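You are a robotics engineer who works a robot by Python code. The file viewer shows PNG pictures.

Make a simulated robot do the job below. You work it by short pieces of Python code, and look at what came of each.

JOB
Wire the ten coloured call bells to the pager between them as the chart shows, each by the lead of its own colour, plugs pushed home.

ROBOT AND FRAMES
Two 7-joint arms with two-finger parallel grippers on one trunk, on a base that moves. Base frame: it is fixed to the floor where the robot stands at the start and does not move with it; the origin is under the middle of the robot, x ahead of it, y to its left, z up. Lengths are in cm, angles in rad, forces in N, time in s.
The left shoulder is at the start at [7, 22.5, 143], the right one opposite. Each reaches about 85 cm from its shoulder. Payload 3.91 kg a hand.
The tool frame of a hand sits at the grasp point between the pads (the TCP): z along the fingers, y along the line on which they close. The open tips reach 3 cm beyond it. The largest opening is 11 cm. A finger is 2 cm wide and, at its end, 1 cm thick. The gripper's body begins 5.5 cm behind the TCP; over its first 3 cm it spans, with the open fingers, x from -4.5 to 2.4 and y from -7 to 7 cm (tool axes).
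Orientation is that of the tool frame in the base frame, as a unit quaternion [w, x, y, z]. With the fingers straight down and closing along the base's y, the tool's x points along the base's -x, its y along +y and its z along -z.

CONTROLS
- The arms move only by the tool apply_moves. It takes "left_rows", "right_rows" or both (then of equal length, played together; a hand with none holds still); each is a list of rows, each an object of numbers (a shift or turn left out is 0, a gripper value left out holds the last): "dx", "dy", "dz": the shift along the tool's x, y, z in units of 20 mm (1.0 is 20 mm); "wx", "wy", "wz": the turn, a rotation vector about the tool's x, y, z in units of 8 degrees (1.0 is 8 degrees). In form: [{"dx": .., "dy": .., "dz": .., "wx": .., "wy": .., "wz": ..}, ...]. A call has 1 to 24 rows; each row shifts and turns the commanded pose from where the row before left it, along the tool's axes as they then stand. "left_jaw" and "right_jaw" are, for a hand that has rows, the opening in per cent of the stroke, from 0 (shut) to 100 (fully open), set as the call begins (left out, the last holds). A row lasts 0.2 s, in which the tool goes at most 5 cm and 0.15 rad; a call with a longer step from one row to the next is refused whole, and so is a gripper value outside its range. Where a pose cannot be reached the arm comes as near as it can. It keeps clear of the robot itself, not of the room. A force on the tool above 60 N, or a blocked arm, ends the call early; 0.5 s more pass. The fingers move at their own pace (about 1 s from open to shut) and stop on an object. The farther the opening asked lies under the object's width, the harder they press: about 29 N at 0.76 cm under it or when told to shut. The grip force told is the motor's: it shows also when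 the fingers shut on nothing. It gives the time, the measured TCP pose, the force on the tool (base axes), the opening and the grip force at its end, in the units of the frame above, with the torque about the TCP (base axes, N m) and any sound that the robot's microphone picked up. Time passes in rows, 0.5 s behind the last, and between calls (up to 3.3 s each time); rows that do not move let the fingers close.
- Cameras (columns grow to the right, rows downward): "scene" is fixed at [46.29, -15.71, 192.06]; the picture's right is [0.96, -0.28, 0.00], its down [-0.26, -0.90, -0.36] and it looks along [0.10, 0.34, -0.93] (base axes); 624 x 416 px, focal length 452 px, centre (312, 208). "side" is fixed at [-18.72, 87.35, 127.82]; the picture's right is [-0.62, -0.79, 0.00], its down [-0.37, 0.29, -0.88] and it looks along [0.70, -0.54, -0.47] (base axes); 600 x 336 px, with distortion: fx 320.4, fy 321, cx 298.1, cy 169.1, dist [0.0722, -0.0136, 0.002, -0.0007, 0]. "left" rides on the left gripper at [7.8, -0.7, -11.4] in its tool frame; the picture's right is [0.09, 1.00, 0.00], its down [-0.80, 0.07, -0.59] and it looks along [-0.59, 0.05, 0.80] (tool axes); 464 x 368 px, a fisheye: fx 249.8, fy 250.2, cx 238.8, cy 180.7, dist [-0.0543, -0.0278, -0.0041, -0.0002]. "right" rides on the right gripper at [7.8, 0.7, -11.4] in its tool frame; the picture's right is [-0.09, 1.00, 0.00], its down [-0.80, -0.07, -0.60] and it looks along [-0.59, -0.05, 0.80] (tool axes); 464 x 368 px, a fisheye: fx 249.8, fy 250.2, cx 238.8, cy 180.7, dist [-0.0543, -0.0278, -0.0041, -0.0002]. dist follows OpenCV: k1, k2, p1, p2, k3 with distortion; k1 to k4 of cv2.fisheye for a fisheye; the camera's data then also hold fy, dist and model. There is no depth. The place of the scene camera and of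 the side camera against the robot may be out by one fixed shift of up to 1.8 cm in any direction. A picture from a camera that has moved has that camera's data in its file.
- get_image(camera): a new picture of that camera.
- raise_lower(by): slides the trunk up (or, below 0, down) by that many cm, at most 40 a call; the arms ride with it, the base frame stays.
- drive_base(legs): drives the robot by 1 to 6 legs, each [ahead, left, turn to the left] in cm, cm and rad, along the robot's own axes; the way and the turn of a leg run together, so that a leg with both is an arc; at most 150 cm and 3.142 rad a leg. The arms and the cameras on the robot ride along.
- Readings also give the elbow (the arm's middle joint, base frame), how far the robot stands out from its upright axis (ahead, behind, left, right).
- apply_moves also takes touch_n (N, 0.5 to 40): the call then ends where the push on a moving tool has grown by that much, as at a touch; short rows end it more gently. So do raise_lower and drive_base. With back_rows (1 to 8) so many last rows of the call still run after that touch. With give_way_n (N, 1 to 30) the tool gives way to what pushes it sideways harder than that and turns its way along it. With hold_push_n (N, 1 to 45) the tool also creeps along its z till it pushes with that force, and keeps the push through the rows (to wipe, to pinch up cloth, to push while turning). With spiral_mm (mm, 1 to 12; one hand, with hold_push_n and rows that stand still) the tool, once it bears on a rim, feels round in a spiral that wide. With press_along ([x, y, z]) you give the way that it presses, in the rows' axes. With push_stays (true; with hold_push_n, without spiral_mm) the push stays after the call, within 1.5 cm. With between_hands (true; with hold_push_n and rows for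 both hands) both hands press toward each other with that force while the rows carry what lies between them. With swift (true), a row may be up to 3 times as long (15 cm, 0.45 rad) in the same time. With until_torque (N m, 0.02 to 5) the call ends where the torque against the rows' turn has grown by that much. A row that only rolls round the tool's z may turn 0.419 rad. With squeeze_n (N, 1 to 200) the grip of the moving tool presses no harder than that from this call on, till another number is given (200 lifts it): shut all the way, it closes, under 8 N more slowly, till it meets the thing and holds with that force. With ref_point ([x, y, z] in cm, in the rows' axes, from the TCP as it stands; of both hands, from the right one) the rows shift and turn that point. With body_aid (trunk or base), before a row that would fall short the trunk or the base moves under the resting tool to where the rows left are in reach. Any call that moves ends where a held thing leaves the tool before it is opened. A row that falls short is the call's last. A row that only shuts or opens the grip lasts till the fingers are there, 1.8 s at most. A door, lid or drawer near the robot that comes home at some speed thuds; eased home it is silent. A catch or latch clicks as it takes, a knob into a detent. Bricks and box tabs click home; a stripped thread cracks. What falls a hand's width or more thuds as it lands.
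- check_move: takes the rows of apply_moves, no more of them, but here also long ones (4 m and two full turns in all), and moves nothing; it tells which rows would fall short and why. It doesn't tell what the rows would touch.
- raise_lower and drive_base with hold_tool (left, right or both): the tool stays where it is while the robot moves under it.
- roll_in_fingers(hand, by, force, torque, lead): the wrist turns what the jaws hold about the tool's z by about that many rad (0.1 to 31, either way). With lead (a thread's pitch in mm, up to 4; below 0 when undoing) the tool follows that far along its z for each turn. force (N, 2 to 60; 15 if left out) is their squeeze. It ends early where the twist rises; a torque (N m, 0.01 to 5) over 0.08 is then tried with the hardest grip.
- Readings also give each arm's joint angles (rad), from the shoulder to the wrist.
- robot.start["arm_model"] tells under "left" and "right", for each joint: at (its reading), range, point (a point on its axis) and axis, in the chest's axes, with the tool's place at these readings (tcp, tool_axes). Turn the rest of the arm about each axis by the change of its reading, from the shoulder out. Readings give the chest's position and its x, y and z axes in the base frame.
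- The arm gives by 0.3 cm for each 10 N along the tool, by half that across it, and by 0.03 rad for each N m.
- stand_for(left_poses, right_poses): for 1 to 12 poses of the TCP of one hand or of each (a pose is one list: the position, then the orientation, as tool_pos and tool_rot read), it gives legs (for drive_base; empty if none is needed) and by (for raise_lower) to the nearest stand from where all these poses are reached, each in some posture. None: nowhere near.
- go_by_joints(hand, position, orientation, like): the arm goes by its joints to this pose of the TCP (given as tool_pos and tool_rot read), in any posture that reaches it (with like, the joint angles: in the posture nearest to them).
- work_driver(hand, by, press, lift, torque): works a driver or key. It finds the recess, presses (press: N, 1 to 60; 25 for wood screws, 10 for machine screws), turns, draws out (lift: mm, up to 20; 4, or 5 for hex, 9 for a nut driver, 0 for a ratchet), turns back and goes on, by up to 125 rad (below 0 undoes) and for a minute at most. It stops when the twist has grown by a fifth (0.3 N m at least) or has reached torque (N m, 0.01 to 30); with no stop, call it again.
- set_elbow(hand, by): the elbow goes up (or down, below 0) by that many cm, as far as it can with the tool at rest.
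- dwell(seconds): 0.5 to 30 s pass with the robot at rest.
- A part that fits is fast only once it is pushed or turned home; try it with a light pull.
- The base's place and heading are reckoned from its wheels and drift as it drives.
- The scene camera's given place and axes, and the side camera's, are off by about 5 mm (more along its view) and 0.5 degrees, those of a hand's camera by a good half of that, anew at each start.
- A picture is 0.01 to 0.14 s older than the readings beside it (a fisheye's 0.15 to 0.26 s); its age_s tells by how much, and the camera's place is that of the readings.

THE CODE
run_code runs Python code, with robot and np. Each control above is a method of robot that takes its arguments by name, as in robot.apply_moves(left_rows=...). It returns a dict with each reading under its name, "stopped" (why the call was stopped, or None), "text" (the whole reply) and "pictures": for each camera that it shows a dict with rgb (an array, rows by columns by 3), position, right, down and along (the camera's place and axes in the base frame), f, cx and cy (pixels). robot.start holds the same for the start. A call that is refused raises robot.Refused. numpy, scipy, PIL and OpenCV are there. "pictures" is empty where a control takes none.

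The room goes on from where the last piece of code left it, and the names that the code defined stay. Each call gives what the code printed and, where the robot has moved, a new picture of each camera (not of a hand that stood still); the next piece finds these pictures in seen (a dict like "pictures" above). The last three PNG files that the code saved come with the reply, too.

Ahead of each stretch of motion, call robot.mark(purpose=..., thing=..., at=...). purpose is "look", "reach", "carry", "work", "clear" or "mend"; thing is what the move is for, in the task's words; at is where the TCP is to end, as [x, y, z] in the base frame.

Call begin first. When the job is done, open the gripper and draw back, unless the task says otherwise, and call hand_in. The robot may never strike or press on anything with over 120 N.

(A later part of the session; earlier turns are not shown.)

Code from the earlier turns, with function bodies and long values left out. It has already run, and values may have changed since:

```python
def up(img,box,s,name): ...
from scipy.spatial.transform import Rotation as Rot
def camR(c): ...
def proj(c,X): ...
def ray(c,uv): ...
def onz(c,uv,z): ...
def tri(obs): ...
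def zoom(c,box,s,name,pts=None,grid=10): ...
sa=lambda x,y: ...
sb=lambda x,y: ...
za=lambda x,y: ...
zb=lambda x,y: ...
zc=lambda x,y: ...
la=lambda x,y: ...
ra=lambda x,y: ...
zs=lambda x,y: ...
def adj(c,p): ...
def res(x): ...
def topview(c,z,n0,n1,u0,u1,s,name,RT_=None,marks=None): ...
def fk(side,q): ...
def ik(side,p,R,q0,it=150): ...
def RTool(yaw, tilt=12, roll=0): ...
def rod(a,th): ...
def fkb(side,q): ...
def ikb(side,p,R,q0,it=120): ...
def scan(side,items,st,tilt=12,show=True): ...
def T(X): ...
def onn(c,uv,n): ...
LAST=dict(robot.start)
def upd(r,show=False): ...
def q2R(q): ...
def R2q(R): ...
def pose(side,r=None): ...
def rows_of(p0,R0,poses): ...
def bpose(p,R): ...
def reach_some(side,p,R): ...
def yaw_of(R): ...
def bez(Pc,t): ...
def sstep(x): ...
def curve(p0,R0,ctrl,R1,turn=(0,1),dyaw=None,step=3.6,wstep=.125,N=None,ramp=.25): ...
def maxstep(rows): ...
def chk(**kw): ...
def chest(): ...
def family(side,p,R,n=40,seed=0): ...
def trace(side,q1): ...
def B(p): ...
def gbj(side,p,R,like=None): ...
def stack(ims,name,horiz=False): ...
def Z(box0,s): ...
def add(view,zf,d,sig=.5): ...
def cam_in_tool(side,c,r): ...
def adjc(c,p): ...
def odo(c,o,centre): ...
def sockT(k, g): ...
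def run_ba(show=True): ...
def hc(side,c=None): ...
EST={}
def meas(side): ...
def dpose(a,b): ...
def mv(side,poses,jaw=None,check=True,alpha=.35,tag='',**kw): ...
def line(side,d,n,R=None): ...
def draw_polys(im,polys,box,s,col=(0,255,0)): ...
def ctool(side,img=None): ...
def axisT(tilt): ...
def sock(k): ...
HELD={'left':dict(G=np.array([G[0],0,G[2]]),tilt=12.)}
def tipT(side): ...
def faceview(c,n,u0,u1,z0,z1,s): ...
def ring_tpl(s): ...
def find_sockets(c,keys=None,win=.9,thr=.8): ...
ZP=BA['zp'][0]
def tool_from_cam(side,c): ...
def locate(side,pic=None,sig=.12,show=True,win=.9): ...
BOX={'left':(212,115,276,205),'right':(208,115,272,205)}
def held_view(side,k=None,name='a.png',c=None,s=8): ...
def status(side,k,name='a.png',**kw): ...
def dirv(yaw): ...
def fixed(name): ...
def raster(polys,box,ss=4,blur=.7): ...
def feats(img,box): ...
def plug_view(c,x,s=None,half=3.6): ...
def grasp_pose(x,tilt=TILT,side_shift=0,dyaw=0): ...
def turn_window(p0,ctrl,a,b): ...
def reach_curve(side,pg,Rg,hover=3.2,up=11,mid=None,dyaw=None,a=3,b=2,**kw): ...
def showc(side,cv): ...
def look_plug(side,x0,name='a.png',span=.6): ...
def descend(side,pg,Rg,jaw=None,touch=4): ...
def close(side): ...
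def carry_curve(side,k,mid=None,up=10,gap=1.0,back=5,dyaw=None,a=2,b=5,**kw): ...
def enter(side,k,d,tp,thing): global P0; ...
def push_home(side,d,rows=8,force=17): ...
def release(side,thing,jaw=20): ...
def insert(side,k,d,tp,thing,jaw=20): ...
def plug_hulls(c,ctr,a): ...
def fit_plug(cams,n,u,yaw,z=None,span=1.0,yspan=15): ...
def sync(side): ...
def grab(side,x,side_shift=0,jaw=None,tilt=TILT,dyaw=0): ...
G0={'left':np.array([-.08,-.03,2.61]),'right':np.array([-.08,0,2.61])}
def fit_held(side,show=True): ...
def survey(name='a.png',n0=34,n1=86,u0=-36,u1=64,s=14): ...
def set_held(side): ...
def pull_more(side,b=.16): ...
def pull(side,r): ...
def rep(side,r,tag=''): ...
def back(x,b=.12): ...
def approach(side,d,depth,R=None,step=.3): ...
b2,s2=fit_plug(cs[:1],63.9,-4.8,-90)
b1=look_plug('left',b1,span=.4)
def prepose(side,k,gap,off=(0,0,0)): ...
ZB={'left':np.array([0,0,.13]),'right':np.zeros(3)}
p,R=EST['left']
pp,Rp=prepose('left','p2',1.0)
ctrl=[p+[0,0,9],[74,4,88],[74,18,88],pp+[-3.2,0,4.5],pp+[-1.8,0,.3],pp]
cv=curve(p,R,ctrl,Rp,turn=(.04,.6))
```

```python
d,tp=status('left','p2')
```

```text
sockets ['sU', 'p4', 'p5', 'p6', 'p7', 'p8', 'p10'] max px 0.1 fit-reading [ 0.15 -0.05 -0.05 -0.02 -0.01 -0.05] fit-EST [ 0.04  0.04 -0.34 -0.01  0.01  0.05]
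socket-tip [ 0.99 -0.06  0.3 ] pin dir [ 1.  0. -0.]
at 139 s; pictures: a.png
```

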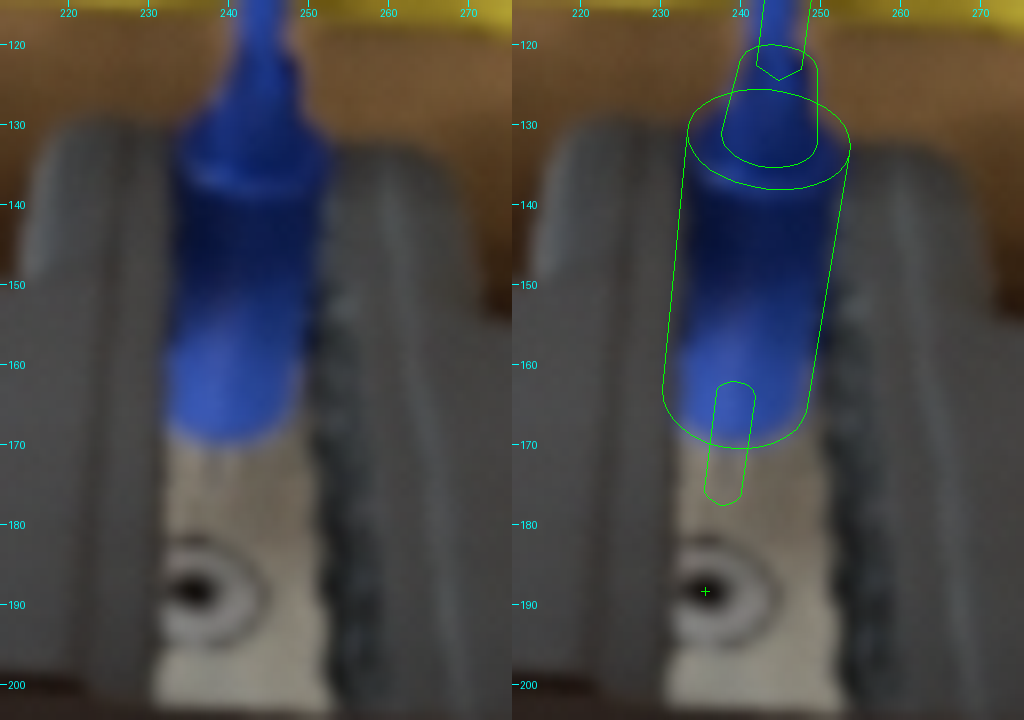

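```python
print(insert('left','p2',d+[0,0,.04],tp,'blue plug in pager port 2'))
```

```text
enter t 141.0 at [78.87 22.46 81.62] F [-3.8  1.6  0.2] w 1.15 g 29.3 
    off goal [-0.2   0.18 -0.08  0.22  0.33  0.11]
    depth 0.7
push t 142.7 at [79.6  22.4  81.66] F [-18.4   1.2   3.9] w 1.15 g 29.1 
    >> heard: snap
    off goal [ 0.6   0.05 -0.01  0.05  0.82 -0.3 ]
    depth 1.43
pull t 144.1 at [79.55 22.38 81.61] F [ 2.1  2.8 -1.8] w 1.15 g 29.2 
    off goal [ 0.94 -0.02 -0.05 -0.31 -0.78  0.69]
    pull 0.98 [ 0.43  0.91 -1.15] moved -0.05
open t 145.6 at [79.52 22.24 81.57] F [0.2 0.4 0.2] w 2.18 g 0.1 
    off goal [-0.03 -0.14 -0.04  0.11 -0.02  0.01]
True
at 146 s; pictures: scene, left, side
```

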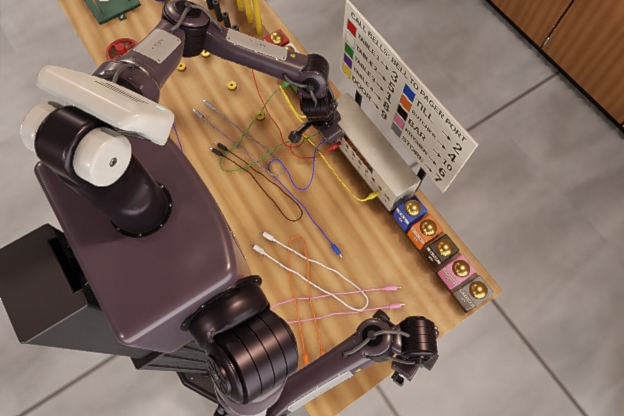

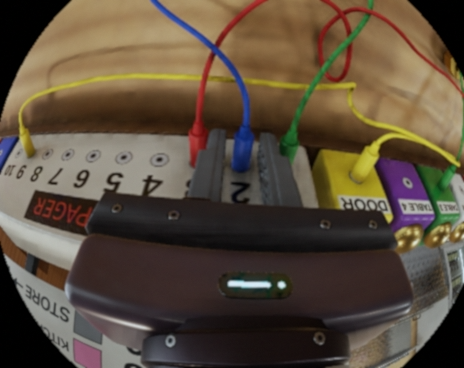

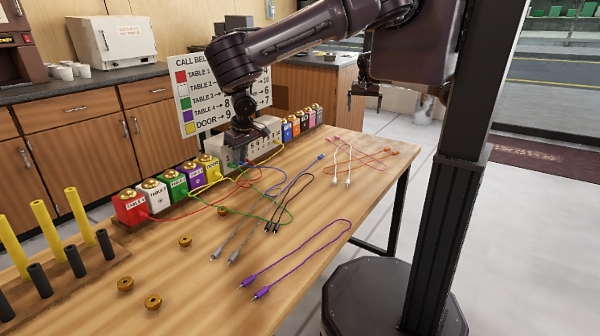

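```python
def mv2(cl,cr,ljaw=None,rjaw=None,alpha=.35,**kw):
    n=max(len(cl),len(cr)); cl=list(cl)+[cl[-1]]*(n-len(cl)); cr=list(cr)+[cr[-1]]*(n-len(cr))
    a=dict(left_rows=rows_of(*EST['left'],cl),right_rows=rows_of(*EST['right'],cr))
    t=robot.check_move(**a)['text']
    if 'fall short' in t: raise RuntimeError(t)
    if ljaw is not None: a['left_jaw']=ljaw
    if rjaw is not None: a['right_jaw']=rjaw
    r=upd(robot.apply_moves(**a,**kw))
    for side,c in(('left',cl),('right',cr)):
        m=meas(side); goal=(np.array(c[-1][0],float),c[-1][1]); rep(side,r); print('    off goal',dpose(m,goal))
        if not r['stopped'] and np.linalg.norm(m[0]-goal[0])<.6: EST[side]=(goal[0]+alpha*(m[0]-goal[0]),Rot.from_rotvec(alpha*Rot.from_matrix(m[1]@goal[1].T).as_rotvec()).as_matrix()@goal[1])
        else: EST[side]=m
    return r
cs=[fixed('scene'),fixed('side')]
b2,s2=fit_plug(cs[:1],*b2); print(b2,s2)
EST['right']=meas('right')
pg,Rg=grasp_pose(b2); p,R=EST['right']
cr=curve(p,R,[[63,-18,87.5],pg+[0,-2,8],pg+[0,0,3.2]],Rg,turn=(0,.8),N=14)
p,R=EST['left']; cl=curve(p,R,[p+[-.3,0,6],p+[-4,3,8],[64,40,89]],RTool(25),turn=(.2,1),N=14)
showc('left',cl); showc('right',cr)
robot.mark(purpose='reach',thing='blue lead, second plug',at=B(pg))
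r=mv2(cl,cr,rjaw=20)
```

```text
[ 63.89  -4.6  -87.9 ] 0.02
14 [2.42 0.06] [[79.5, 22.3, 82.2, 0.0], [77.3, 24.2, 86.9, 1.0], [72.6, 29.4, 88.7, 9.0], [68.0, 35.0, 89.1, 19.0], [64.4, 39.5, 89.0, 25.0]]
14 [3.03 0.04] [[61.9, -35.6, 86.8, -71.0], [62.4, -28.4, 86.9, -75.0], [62.9, -19.3, 86.4, -82.0], [63.5, -10.4, 84.7, -87.0], [63.9, -4.3, 81.0, -88.0]]
 t 149.5 at [64.02 40.09 89.  ] F [ 0.5 -0.9 -0.2] w 2.18 g 0.1 q [0.976, 1.543, -1.443, 2.121, -1.035, -0.421, 2.487]
    off goal [ 0.02  0.09 -0.   -0.33 -0.09 -0.22]
 t 149.5 at [63.95 -3.81 80.56] F [-0.8 -0.1  0. ] w 2.19 g 0.1 q [0.117, 0.255, -0.941, 1.763, 0.475, -1.813, 1.984]
    off goal [ 0.08  0.17  0.21 -0.04 -0.03  0.06]
at 150 s; pictures: scene, right, left, side
```

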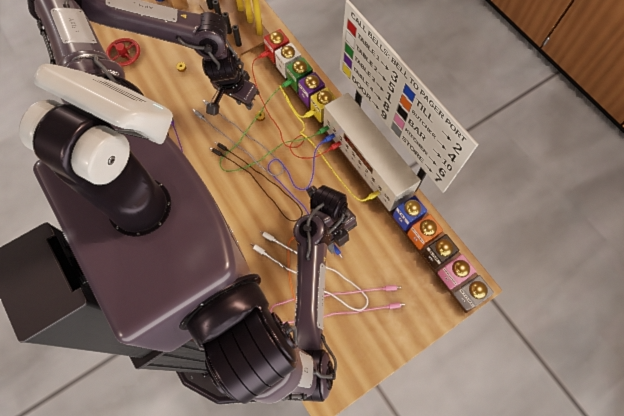

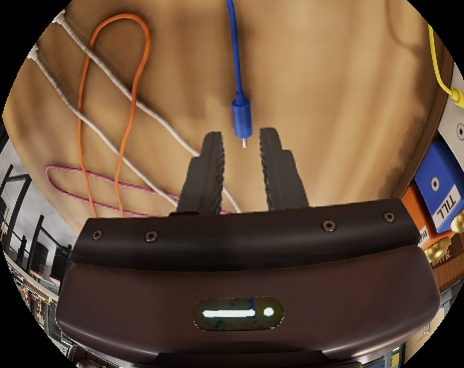

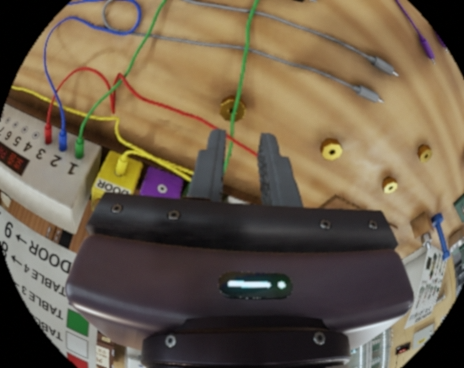

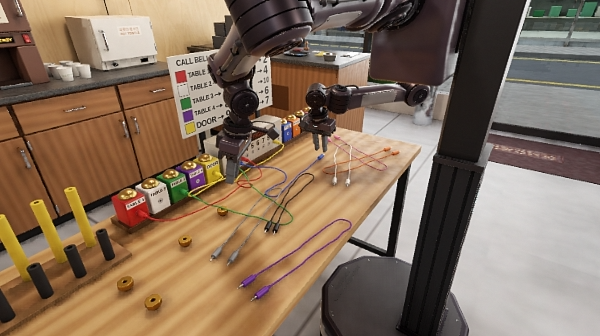

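```python
b2=look_plug('right',b2,span=.5)
tp,c,fs=locate('right')
```

```text
plug [ 63.82  -4.5  -87.71] 0.05 change [-0.07  0.09  0.19] cam-EST [-0.21  0.19 -0.01  0.01 -0.07 -0.08]
sockets ['sB'] max px 0.02 fit-reading [ 0.02  0.01  0.02 -0.   -0.01  0.01] fit-EST [-0.19  0.2   0.01  0.01 -0.08 -0.08]
at 150 s; pictures: a.png
```

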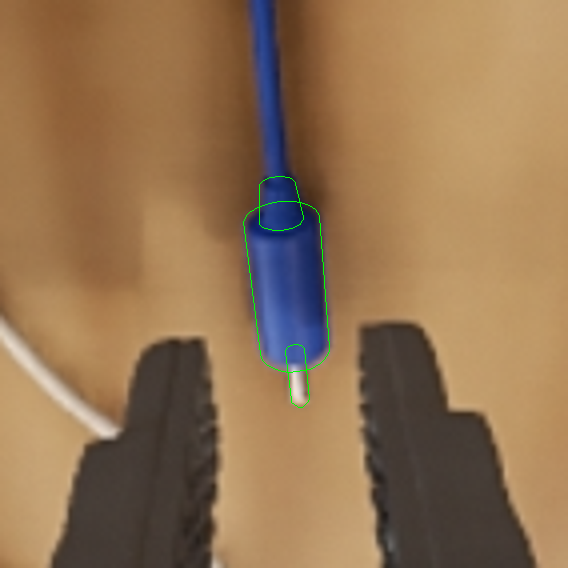

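```python
print(grab('right',back(b2,.05)))
```

```text
down t 151.3 at [63.9  -3.87 77.1 ] F [-0.1  0.7  0.5] w 2.19 g 0.1 
    off goal [ 0.11 -0.04 -0.05 -0.03 -0.04 -0.22]
close t 152.1 at [63.93 -3.87 77.15] F [ 0.1 -0.6 -0.6] w 1.15 g 29.2 
    off goal [ 0.1  -0.02  0.02 -0.09  0.06 -0.15]
True
at 152 s; pictures: scene, right, side
```

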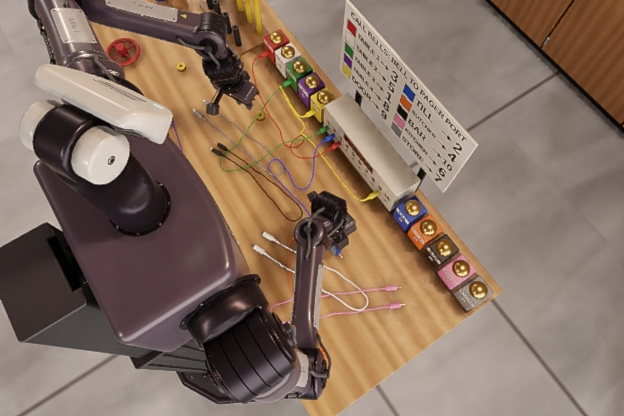

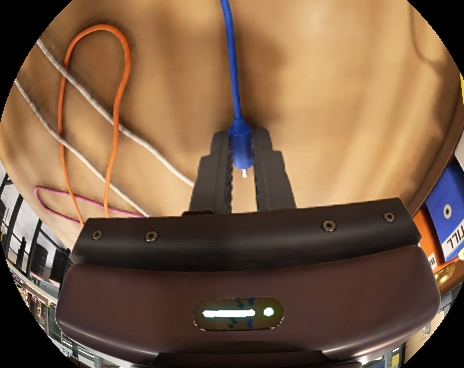

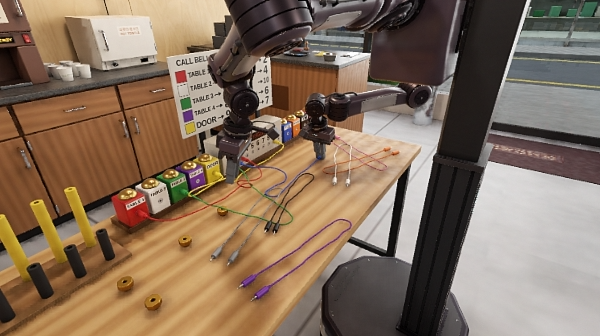

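```python
assert 1.0<LAST['right_width']<1.35
BOX['right']=(212,115,276,205)
set_held('right'); held_view('right')
cv=carry_curve('right','sB',up=7,back=4,step=3); showc('right',cv); chk(right_rows=rows_of(*EST['right'],cv))
```

```text
held shift -0.18 score 0.018
20 [1.9  0.11] [[63.9, -3.9, 77.7, -88.0], [64.7, -4.3, 80.5, -79.0], [66.2, -5.1, 82.2, -60.0], [67.9, -5.9, 83.0, -40.0], [69.9, -6.7, 83.3, -21.0], [72.5, -7.6, 83.0, -2.0], [76.9, -8.2, 81.5, 0.0]]
check: every row is in reach
at 152 s; pictures: scene, side, a.png
```

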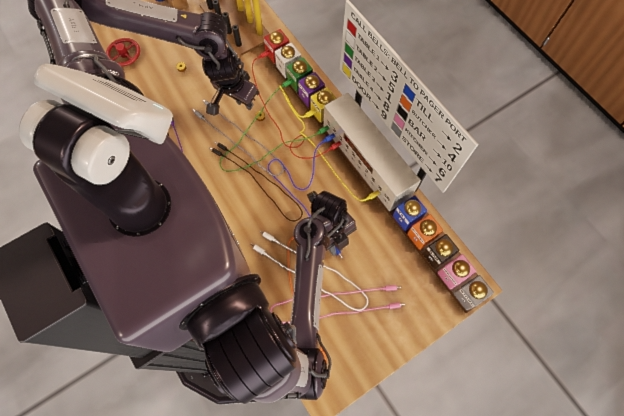

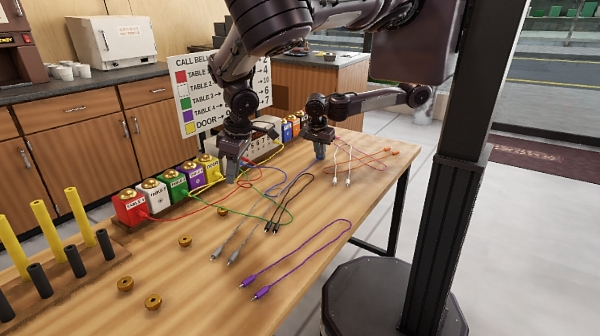

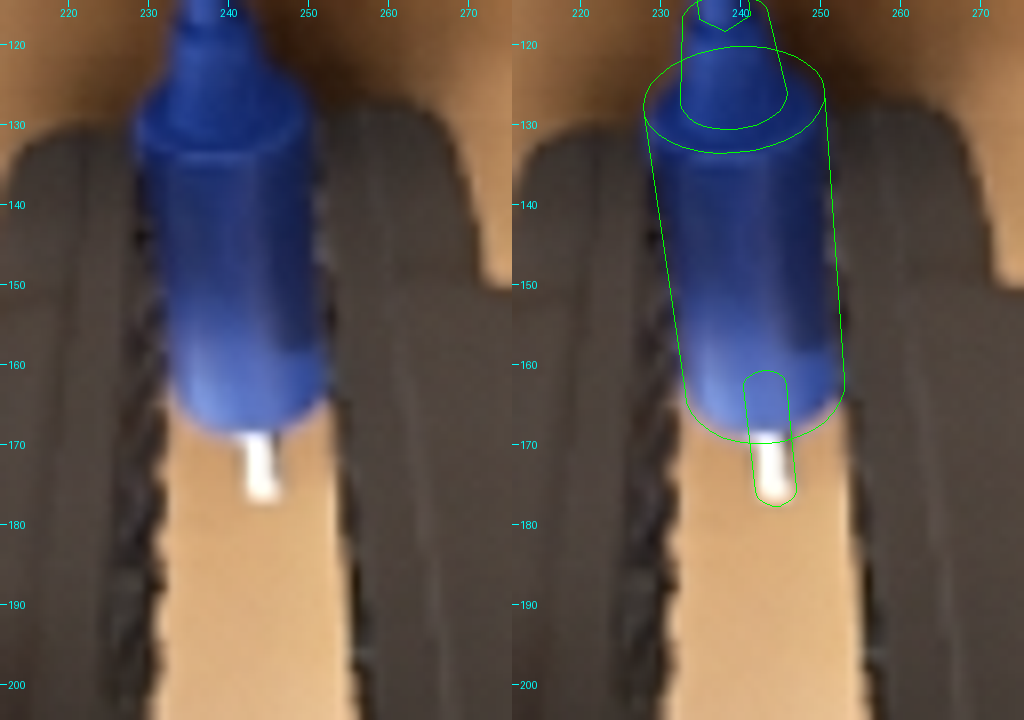

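```python
G0['right'][1]=-.02; HELD['right']['G'][1]=-.02
robot.mark(purpose='carry',thing='blue plug to the blue bell',at=B(cv[-1][0]))
r=mv('right',cv)
```

```text
t 156.5 at [77.52 -8.14 81.34] F [-0.4 -0.4  1. ] w 1.15 g 29.0 q [0.093, 0.054, -0.33, 1.625, -0.208, -1.492, 0.543]
    off goal [ 0.05  0.09  0.02  0.13  0.13 -0.04]
at 157 s; pictures: scene, right, side
```

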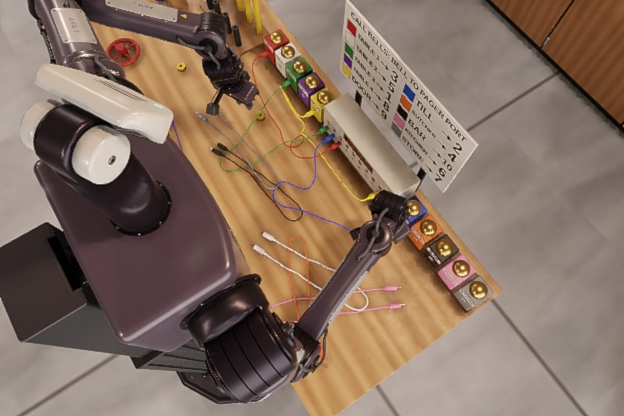

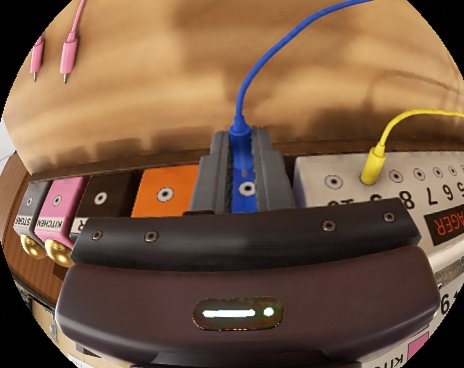

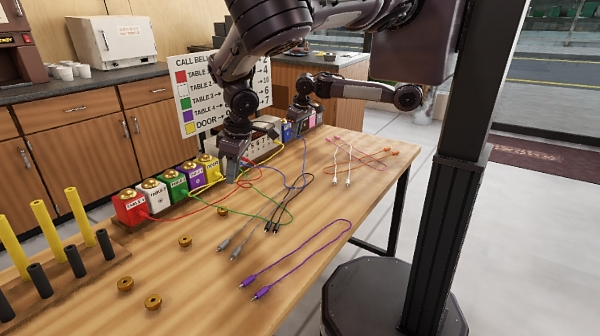

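```python
d,tp=status('right','sB')
```

```text
sockets ['sB', 'sO', 'sK', 'sP', 'sE', 'p5', 'p6', 'p7', 'p8', 'p10'] max px 0.08 fit-reading [-0.24 -0.02 -0.02 -0.1   0.03 -0.01] fit-EST [-0.12 -0.15 -0.04  0.01  0.08 -0.01]
socket-tip [1.11 0.14 0.04] pin dir [ 1. -0. -0.]
at 157 s; pictures: a.png
```

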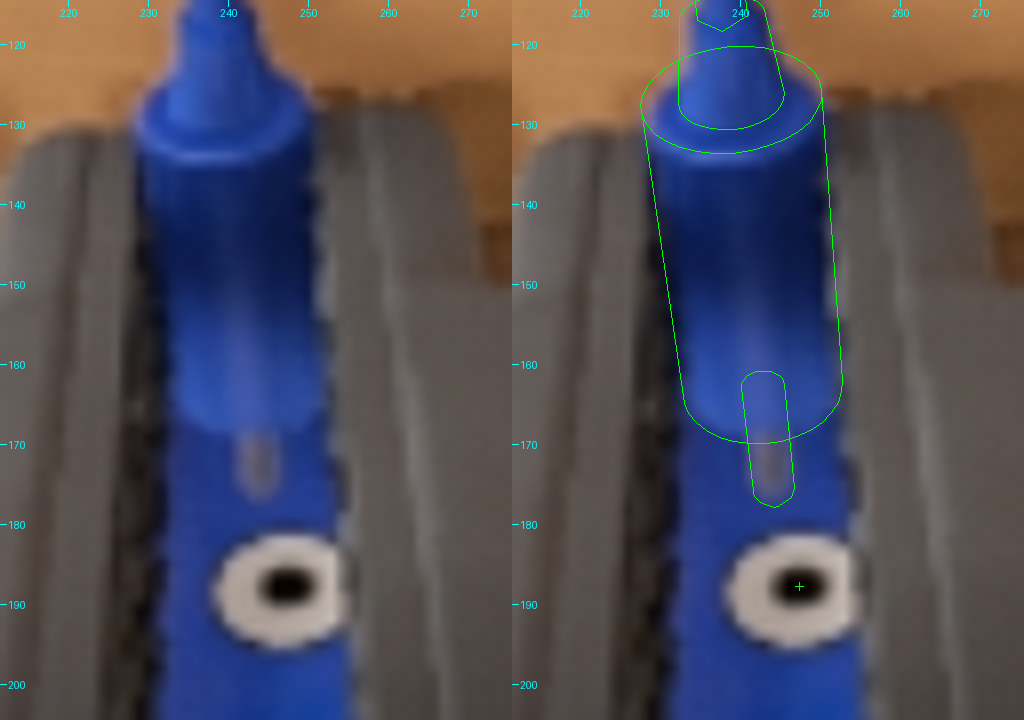

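```python
print(insert('right','sB',d,tp,'blue plug in the blue bell'))
```

```text
STOPPED: stopped in row 7 (right hand): the force on the tool changed by as much as was asked; the commanded pose now lies on the row's line, as far along as the tool got
enter t 158.7 at [79.27 -8.1  81.54] F [-1.   0.   1.4] w 1.15 g 29.0 
    off goal [-0.22 -0.04  0.17  0.08  0.09 -0.02]
    depth 0.68
push t 160.7 at [79.86 -8.17 81.55] F [-17.4  -1.    6.2] w 1.15 g 29.3 
    >> heard: snap
    off goal [ 0.59 -0.07  0.01 -0.39  0.75  0.42]
    depth 1.26
pull t 161.6 at [79.81 -8.17 81.5 ] F [ 3.7 -1.1  2.1] w 1.15 g 29.0 
    off goal [ 0.89  0.01 -0.05  0.11 -0.95 -0.2 ]
    pull 0.94 [ 2.55 -0.06  2.76] moved -0.05
open t 163.5 at [79.83 -8.   81.6 ] F [ 1.  -0.4 -0.3] w 2.26 g 0.1 
    off goal [0.02 0.17 0.1  0.02 0.11 0.  ]
True
at 164 s; pictures: scene, right, side
```

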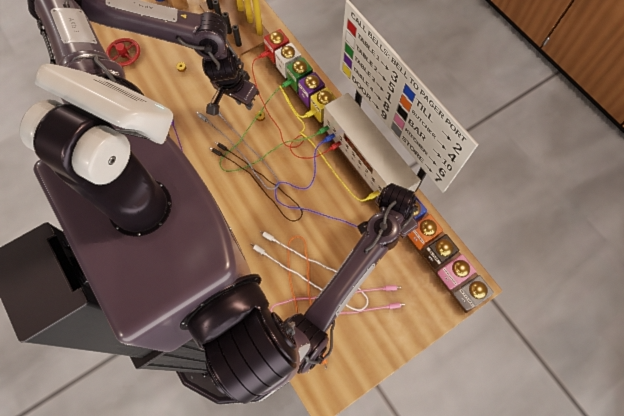

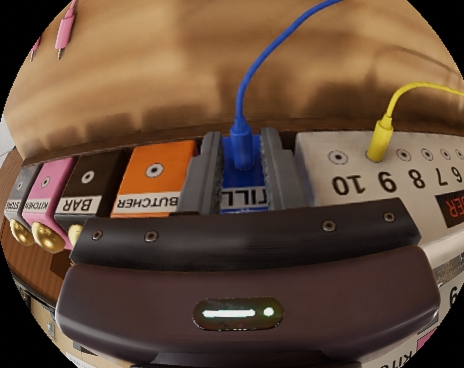

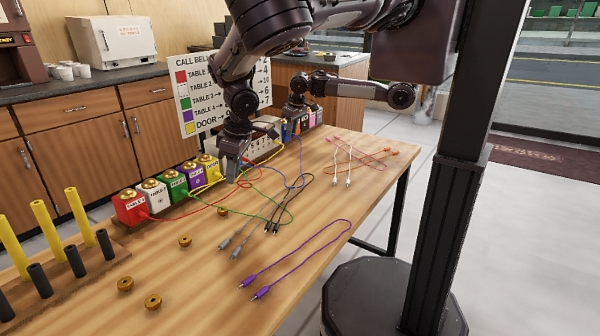

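```python
cs=survey()
```

```text
at 164 s; pictures: a.png
```

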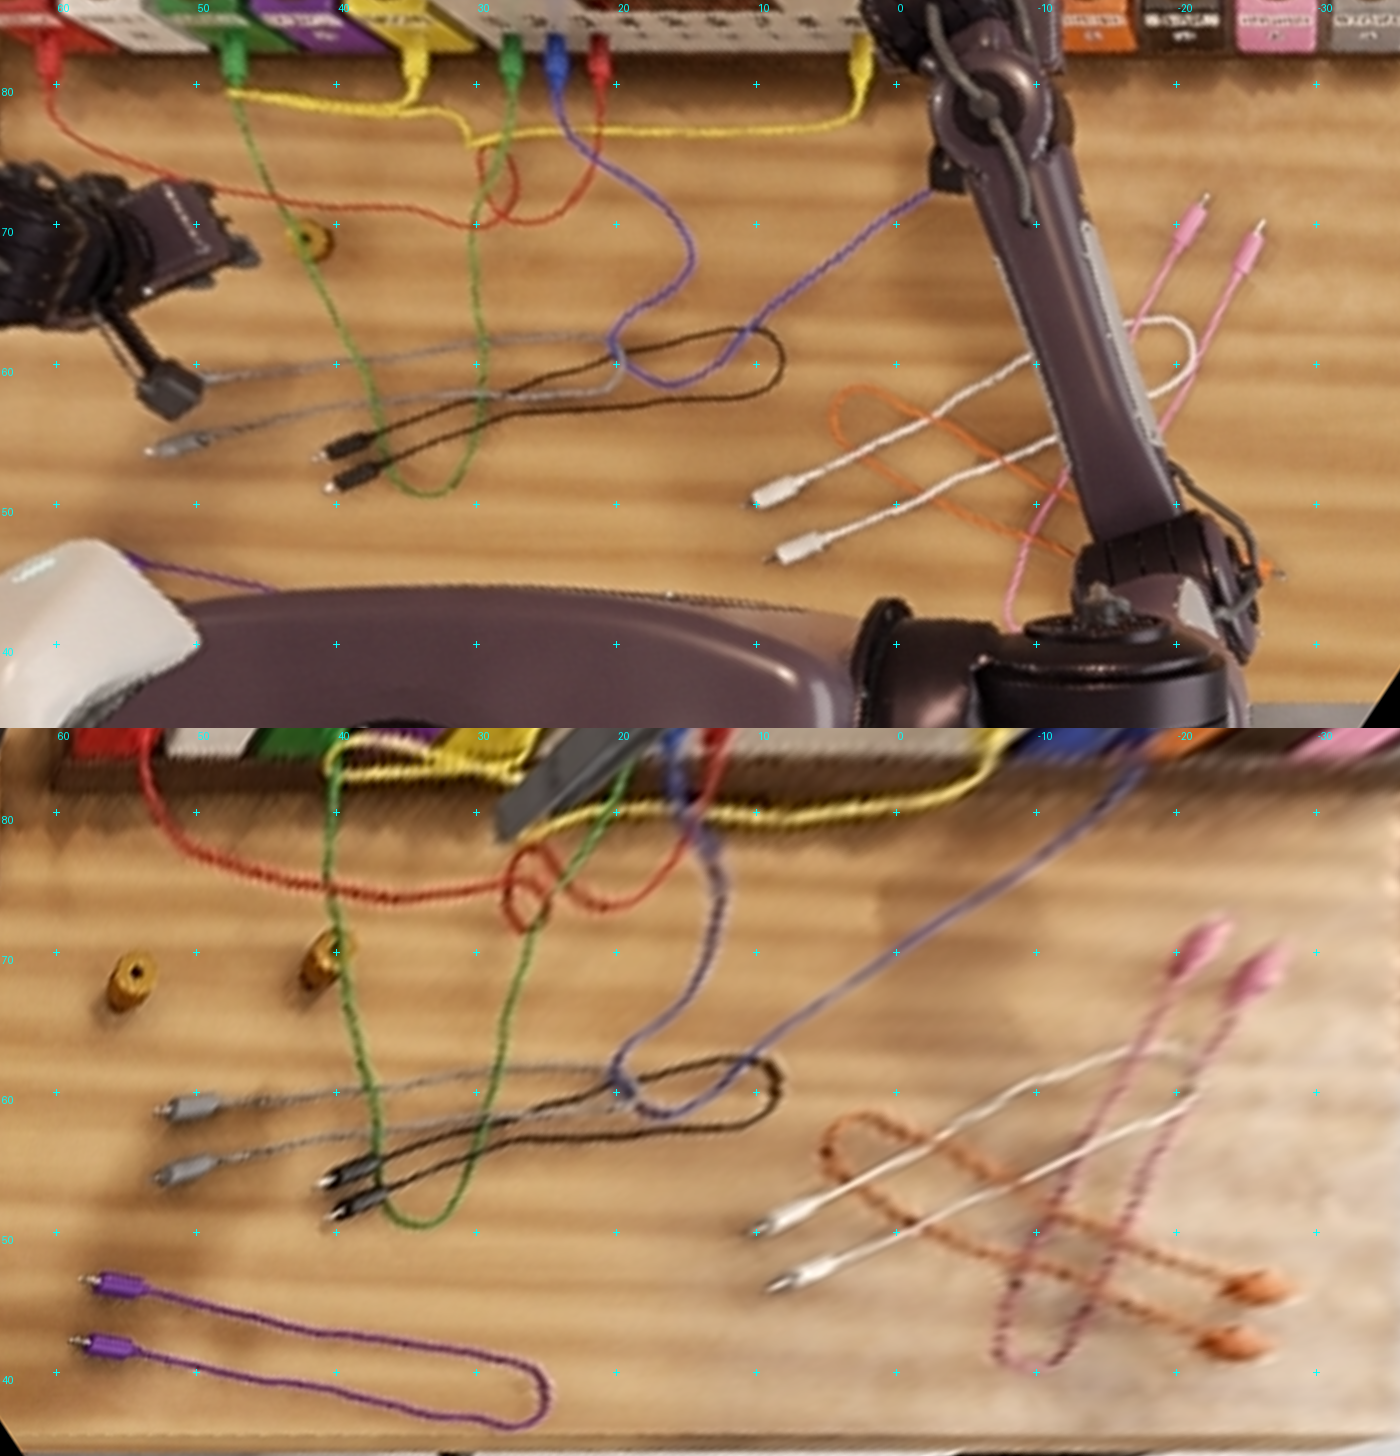

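```python
k1,s1=fit_plug(cs[:1],70,-20.9,-28); k2,s2=fit_plug(cs[:1],68,-25.1,-22); print(k1,s1,k2,s2)
pg,Rg=grasp_pose(k1); p,R=EST['right']
cv=curve(p,R,[p+[0,0,5.5],p+[-4,-2,7],pg+[0,1,7.5],pg+[0,0,3.2]],Rg,turn=(.2,.9),step=3); showc('right',cv)
for k in('p6','p4'):
    pp,Rp=prepose('right',k,1.0)
    chk(right_rows=rows_of(*EST['right'],[cv[-1],(pg,Rg),(np.array([69,-5,86]),RTool(-10)),(pp+[-5,0,4],Rp),(pp,Rp),(pp+[3.4,0,0],Rp),(pp+[2,0,6],Rp)]))
robot.mark(purpose='reach',thing='pink lead, first plug',at=B(pg))
r=mv('right',cv)
```

```text
[ 69.77 -20.9  -29.69] 0.02 [ 67.81 -25.05 -26.27] 0.02
10 [2.69 0.11] [[79.8, -8.0, 82.5, 0.0], [75.9, -11.5, 86.4, -6.0], [71.1, -17.4, 84.2, -24.0], [69.2, -20.6, 80.4, -30.0]]
check: every row is in reach
check: right hand would fall short: row 6 (row 6: the arm would meet the robot's body; short by 2.5 cm and 0.0 rad; another posture of the arm reaches the last pose; with body_aid the robot looks for a place from which the rows are in reach)
 t 165.8 at [ 69.09 -20.75  80.15] F [1.  0.3 0.1] w 2.26 g 0.0 q [-0.248, 0.175, -0.134, 1.913, -0.028, -1.482, 0.73]
    off goal [-0.13 -0.16 -0.2   0.06  0.23  0.17]
at 166 s; pictures: scene, right, side
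```

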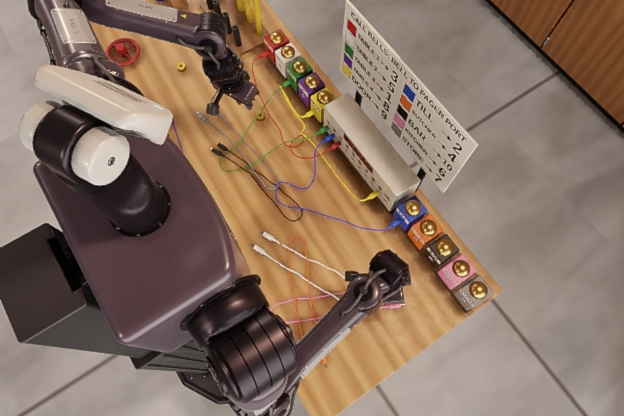

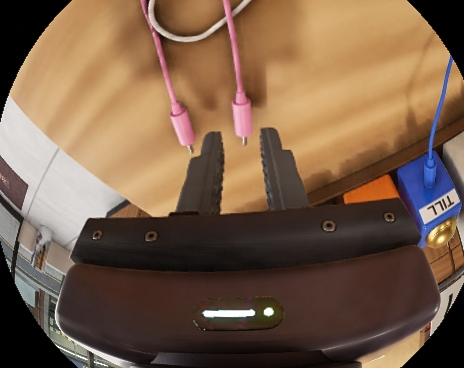

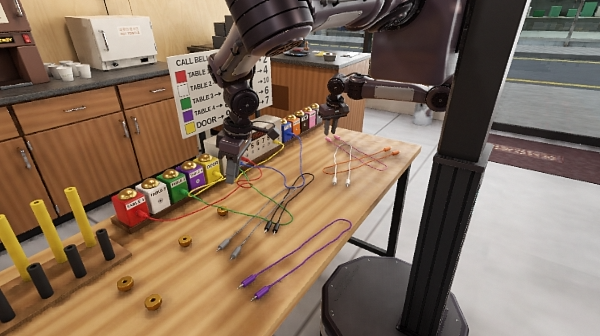

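```python
k1=look_plug('right',k1,span=.4)
```

```text
plug [ 69.55 -20.81 -30.18] 0.11 change [-0.22  0.09 -0.49] cam-EST [-0.06 -0.06 -0.21  0.17  0.26 -0.03]
at 166 s; pictures: a.png
```

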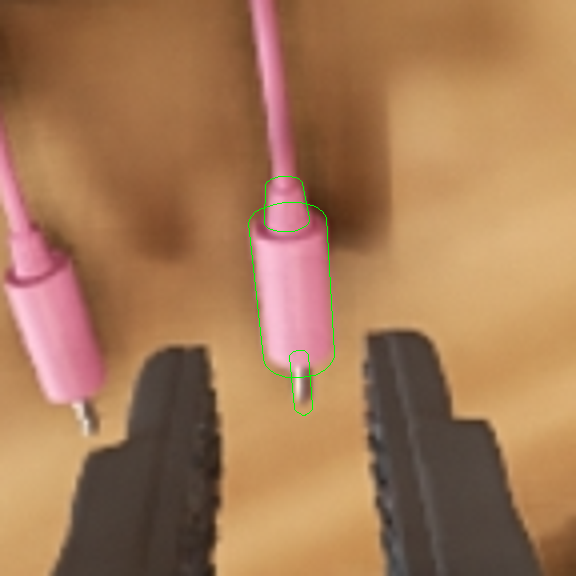

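```python
print(grab('right',back(k1,.12)))
```

```text
down t 167.5 at [ 68.82 -20.37  77.1 ] F [-0.6 -0.3 -0.3] w 2.26 g 0.1 
    off goal [-0.09  0.07 -0.05  0.03 -0.28  0.09]
close t 168.0 at [ 68.92 -20.53  77.19] F [0.2 0.3 0.9] w 1.16 g 29.5 
    off goal [ 0.05 -0.12  0.06  0.02 -0.18  0.06]
True
at 168 s; pictures: scene, right, side
```

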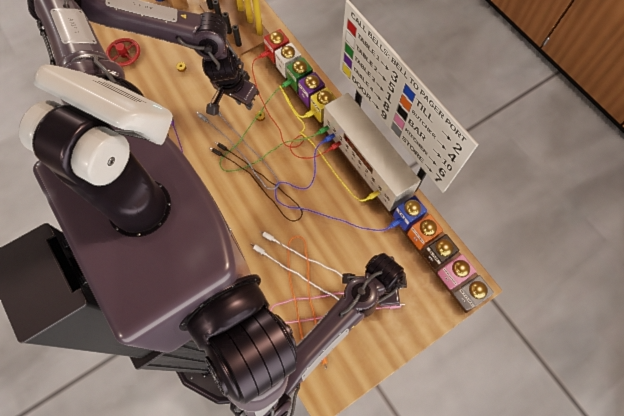

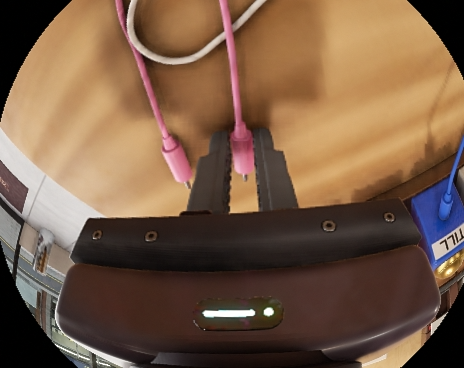

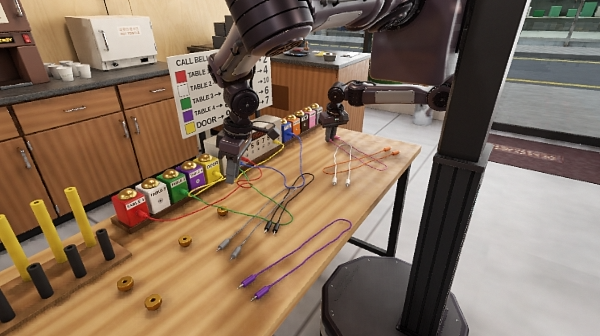

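```python
assert 1.0<LAST['right_width']<1.35
set_held('right')
ZB['right']=np.array([0,0,.08])
cv=carry_curve('right','p6',mid=[[69,-8,85],[70,6,85]],up=7,back=4,step=3.2); showc('right',cv)
robot.mark(purpose='carry',thing='pink plug to pager port 6',at=B(cv[-1][0]))
r=mv('right',cv)
```

```text
held shift 0.26 score 0.028
16 [2.93 0.06] [[68.9, -20.4, 77.9, -30.0], [69.0, -15.9, 82.2, -26.0], [69.5, -7.4, 84.1, -17.0], [70.4, 1.3, 84.5, -7.0], [73.4, 9.2, 83.2, 0.0], [77.0, 10.3, 81.4, 0.0]]
 t 172.2 at [77.02 10.2  81.4 ] F [ 0.5  0.2 -0.8] w 1.19 g 29.3 q [0.379, -0.119, -0.757, 1.267, -0.248, -1.461, 1.016]
    off goal [-0.01 -0.11 -0.    0.11 -0.21 -0.38]
at 172 s; pictures: scene, right, side
```

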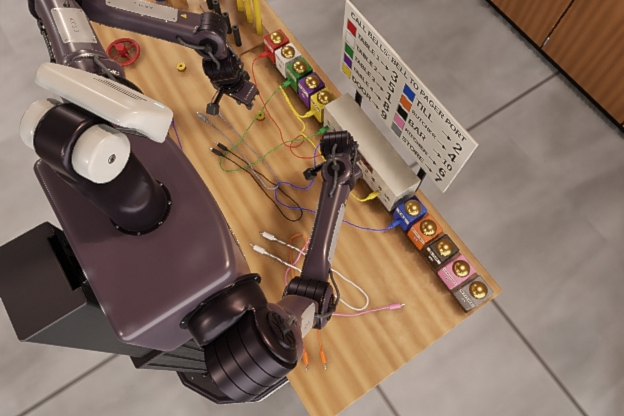

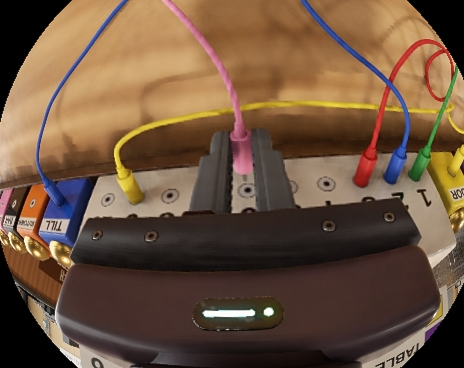

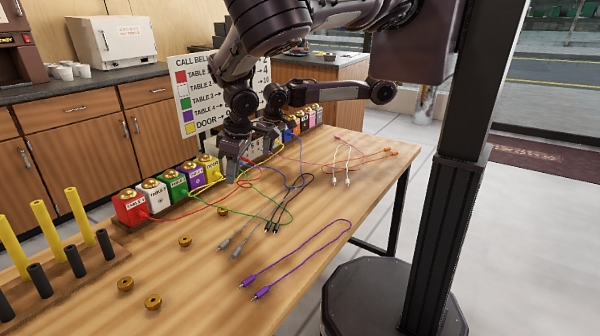

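```python
d,tp=status('right','p6')
```

```text
sockets ['sO', 'p4', 'p6', 'p8', 'p10'] max px 0.15 fit-reading [-0.02 -0.11 -0.01 -0.05  0.01 -0.06] fit-EST [ 0.   -0.06 -0.03 -0.01 -0.15 -0.13]
socket-tip [ 0.99  0.11 -0.06] pin dir [ 1.   -0.01  0.  ]
at 172 s; pictures: a.png
```

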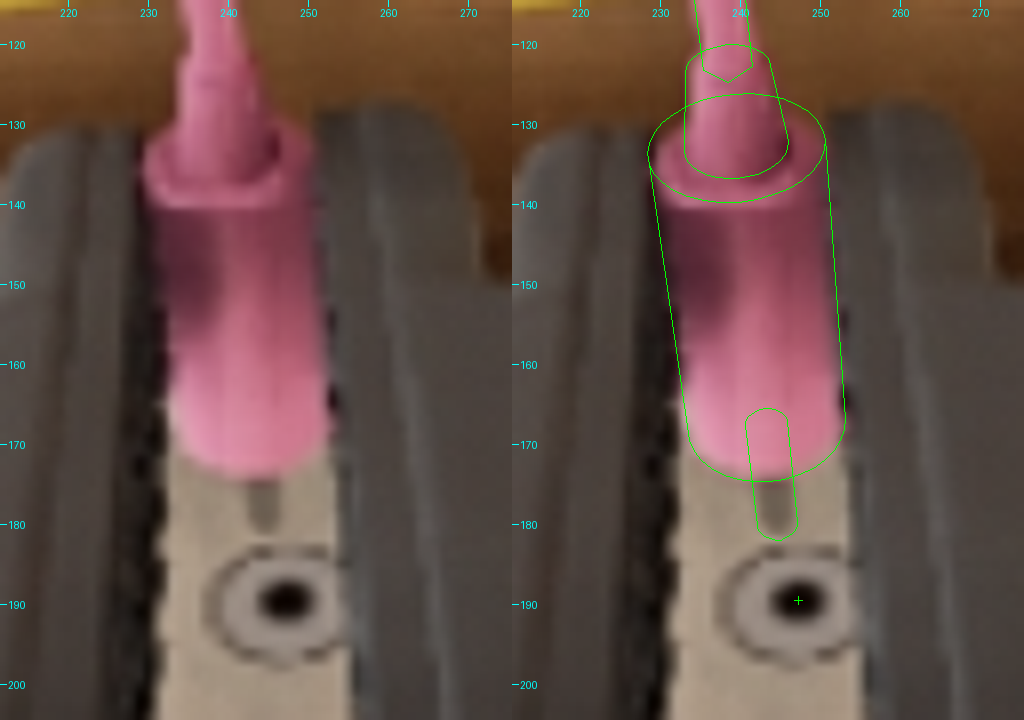

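```python
print(insert('right','p6',d+[0,0,.08],tp,'pink plug in pager port 6'))
```

```text
enter t 174.0 at [78.76 10.39 81.48] F [-4.6  0.4  1.3] w 1.19 g 29.1 
    off goal [-0.16  0.    0.06  0.06 -0.02 -0.02]
    depth 0.74
push t 175.8 at [79.3  10.34 81.54] F [-15.4  -1.3   4.8] w 1.19 g 28.8 
    >> heard: snap
    off goal [ 0.44 -0.05  0.1  -0.16  0.25  0.08]
    depth 1.28
pull t 176.7 at [79.28 10.33 81.51] F [5.1 0.2 1.3] w 1.19 g 29.1 
    off goal [ 0.88 -0.01 -0.03  0.4  -0.52 -0.19]
    pull 0.91 [ 3.62 -0.08  0.55] moved -0.03
open t 178.0 at [79.28 10.39 81.55] F [-0.9 -0.8  0. ] w 2.17 g 0.1 
    off goal [-0.    0.05  0.04  0.1   0.09  0.26]
True
at 178 s; pictures: scene, right, side
```

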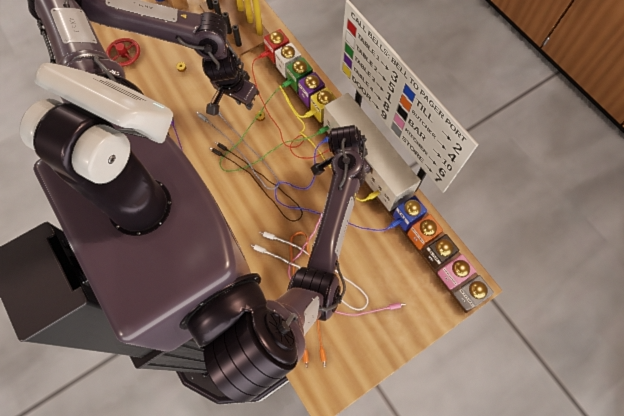

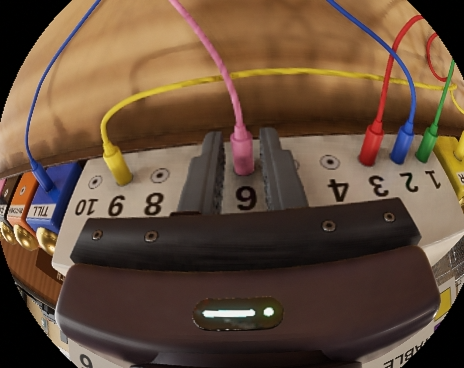

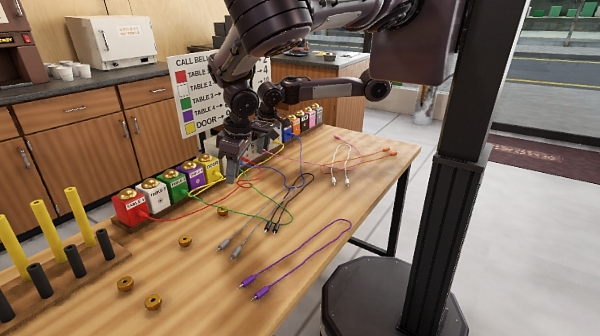

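```python
cs=[fixed('scene'),fixed('side')]
k2,s2=fit_plug(cs[:1],*k2); print(k2,s2)
stack([topview(c,ZP-.3,34,80,-36,24,15,None) for c in cs],'a.png',True)
```

```text
[ 67.83 -25.21 -21.86] 0.02
at 178 s; pictures: a.png
```

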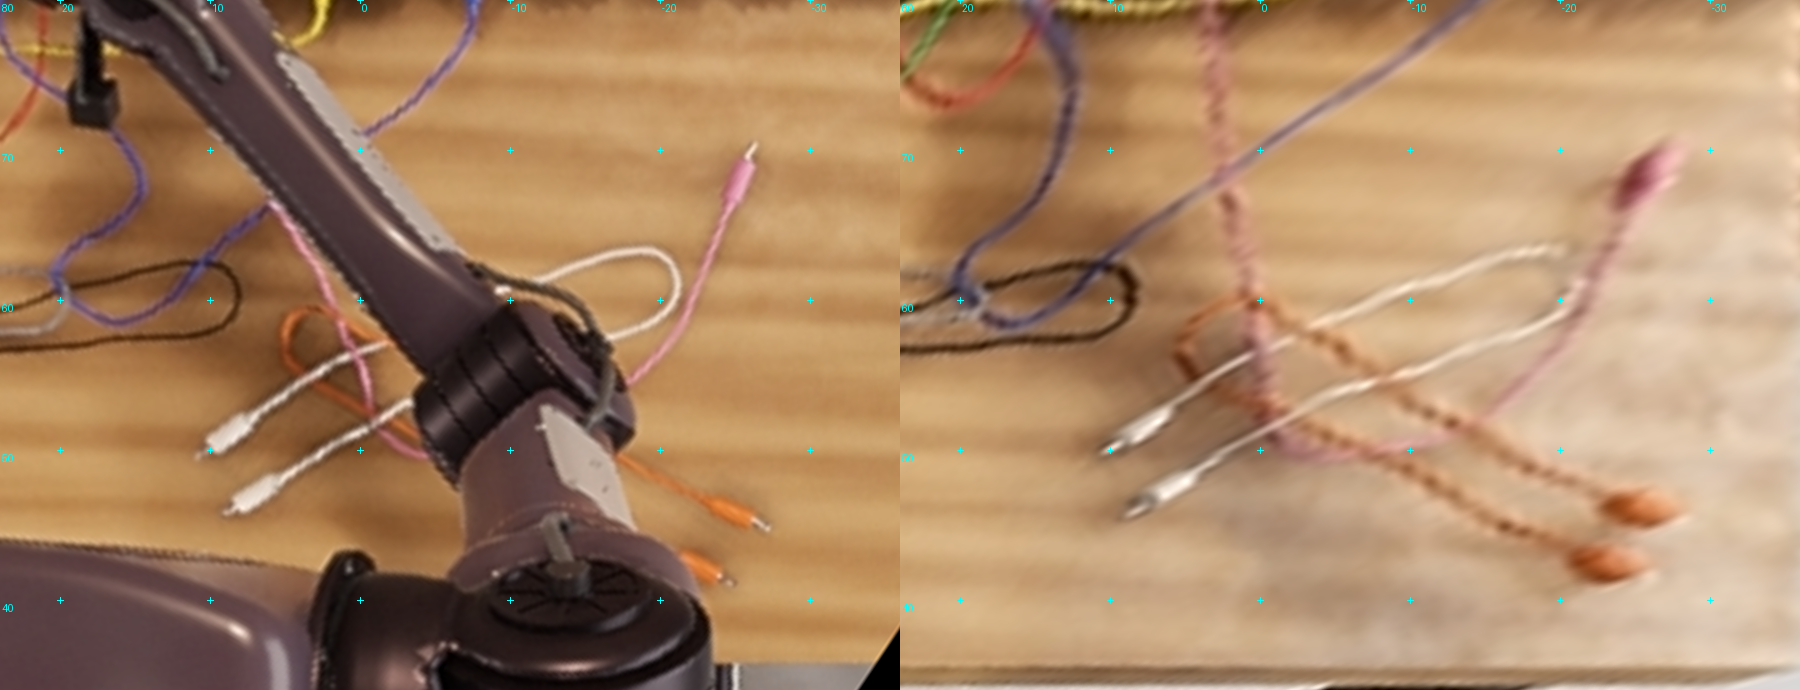

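```python
pg,Rg=grasp_pose(k2); cv=reach_curve('right',pg,Rg,up=8,step=4.2); showc('right',cv)
robot.mark(purpose='reach',thing='pink lead, second plug',at=B(pg))
r=mv('right',cv)
```

```text
14 [3.77 0.05] [[79.1, 10.4, 82.5, 0.0], [76.1, 4.0, 87.0, -3.0], [72.6, -6.7, 87.2, -11.0], [69.4, -17.4, 85.5, -18.0], [67.3, -24.8, 81.3, -22.0]]
 t 181.5 at [ 66.92 -24.93  80.47] F [ 1.5 -0.   0. ] w 2.17 g 0.1 q [-0.312, 0.093, 0.147, 1.962, -0.564, -1.443, 0.846]
    off goal [-0.33  0.05  0.12 -0.53  0.37  0.13]
at 182 s; pictures: scene, right, side
```

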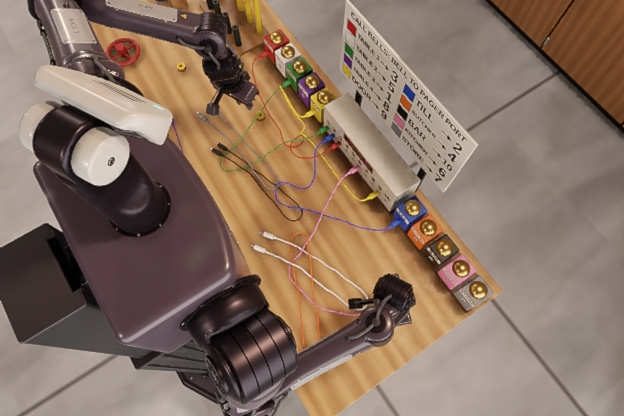

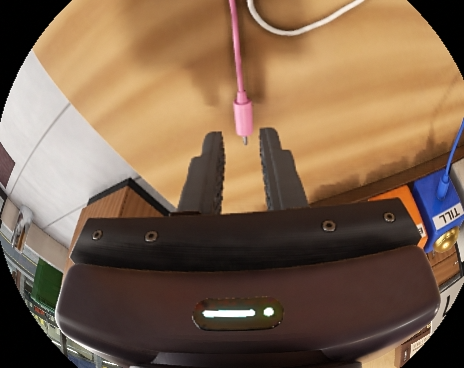

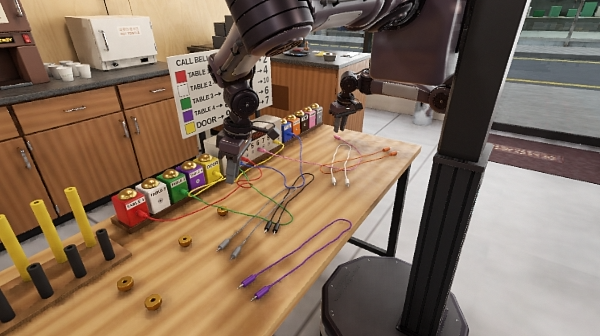

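```python
k2=look_plug('right',k2,span=.4)
```

```text
plug [ 67.58 -25.01 -22.16] 0.08 change [-0.25  0.2  -0.3 ] cam-EST [-0.18  0.05  0.   -0.3   0.28  0.04]
at 182 s; pictures: a.png
```

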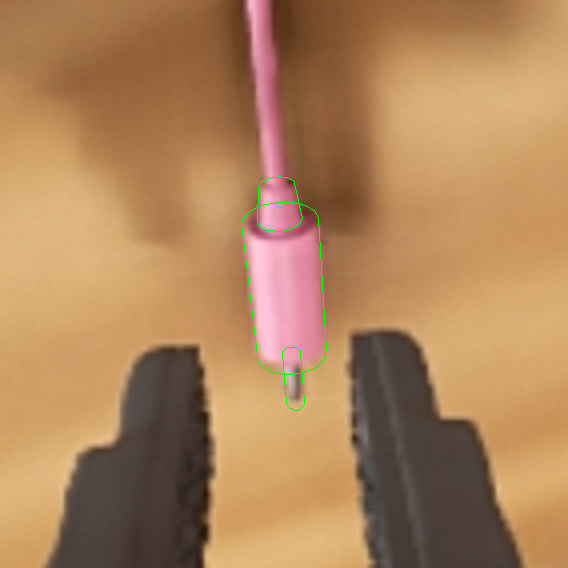

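```python
print(grab('right',back(k2,.05)))
```

```text
down t 183.3 at [ 67.22 -24.74  77.3 ] F [ 0.2 -0.8 -0.5] w 2.17 g 0.0 
    off goal [ 0.26  0.02  0.15 -0.03  0.19 -0.2 ]
close t 184.1 at [ 67.25 -24.77  77.3 ] F [ 1.2 -1.2  0.3] w 1.13 g 29.3 
    off goal [ 0.2  -0.02  0.1   0.2   0.04 -0.1 ]
True
at 184 s; pictures: scene, right, side
```

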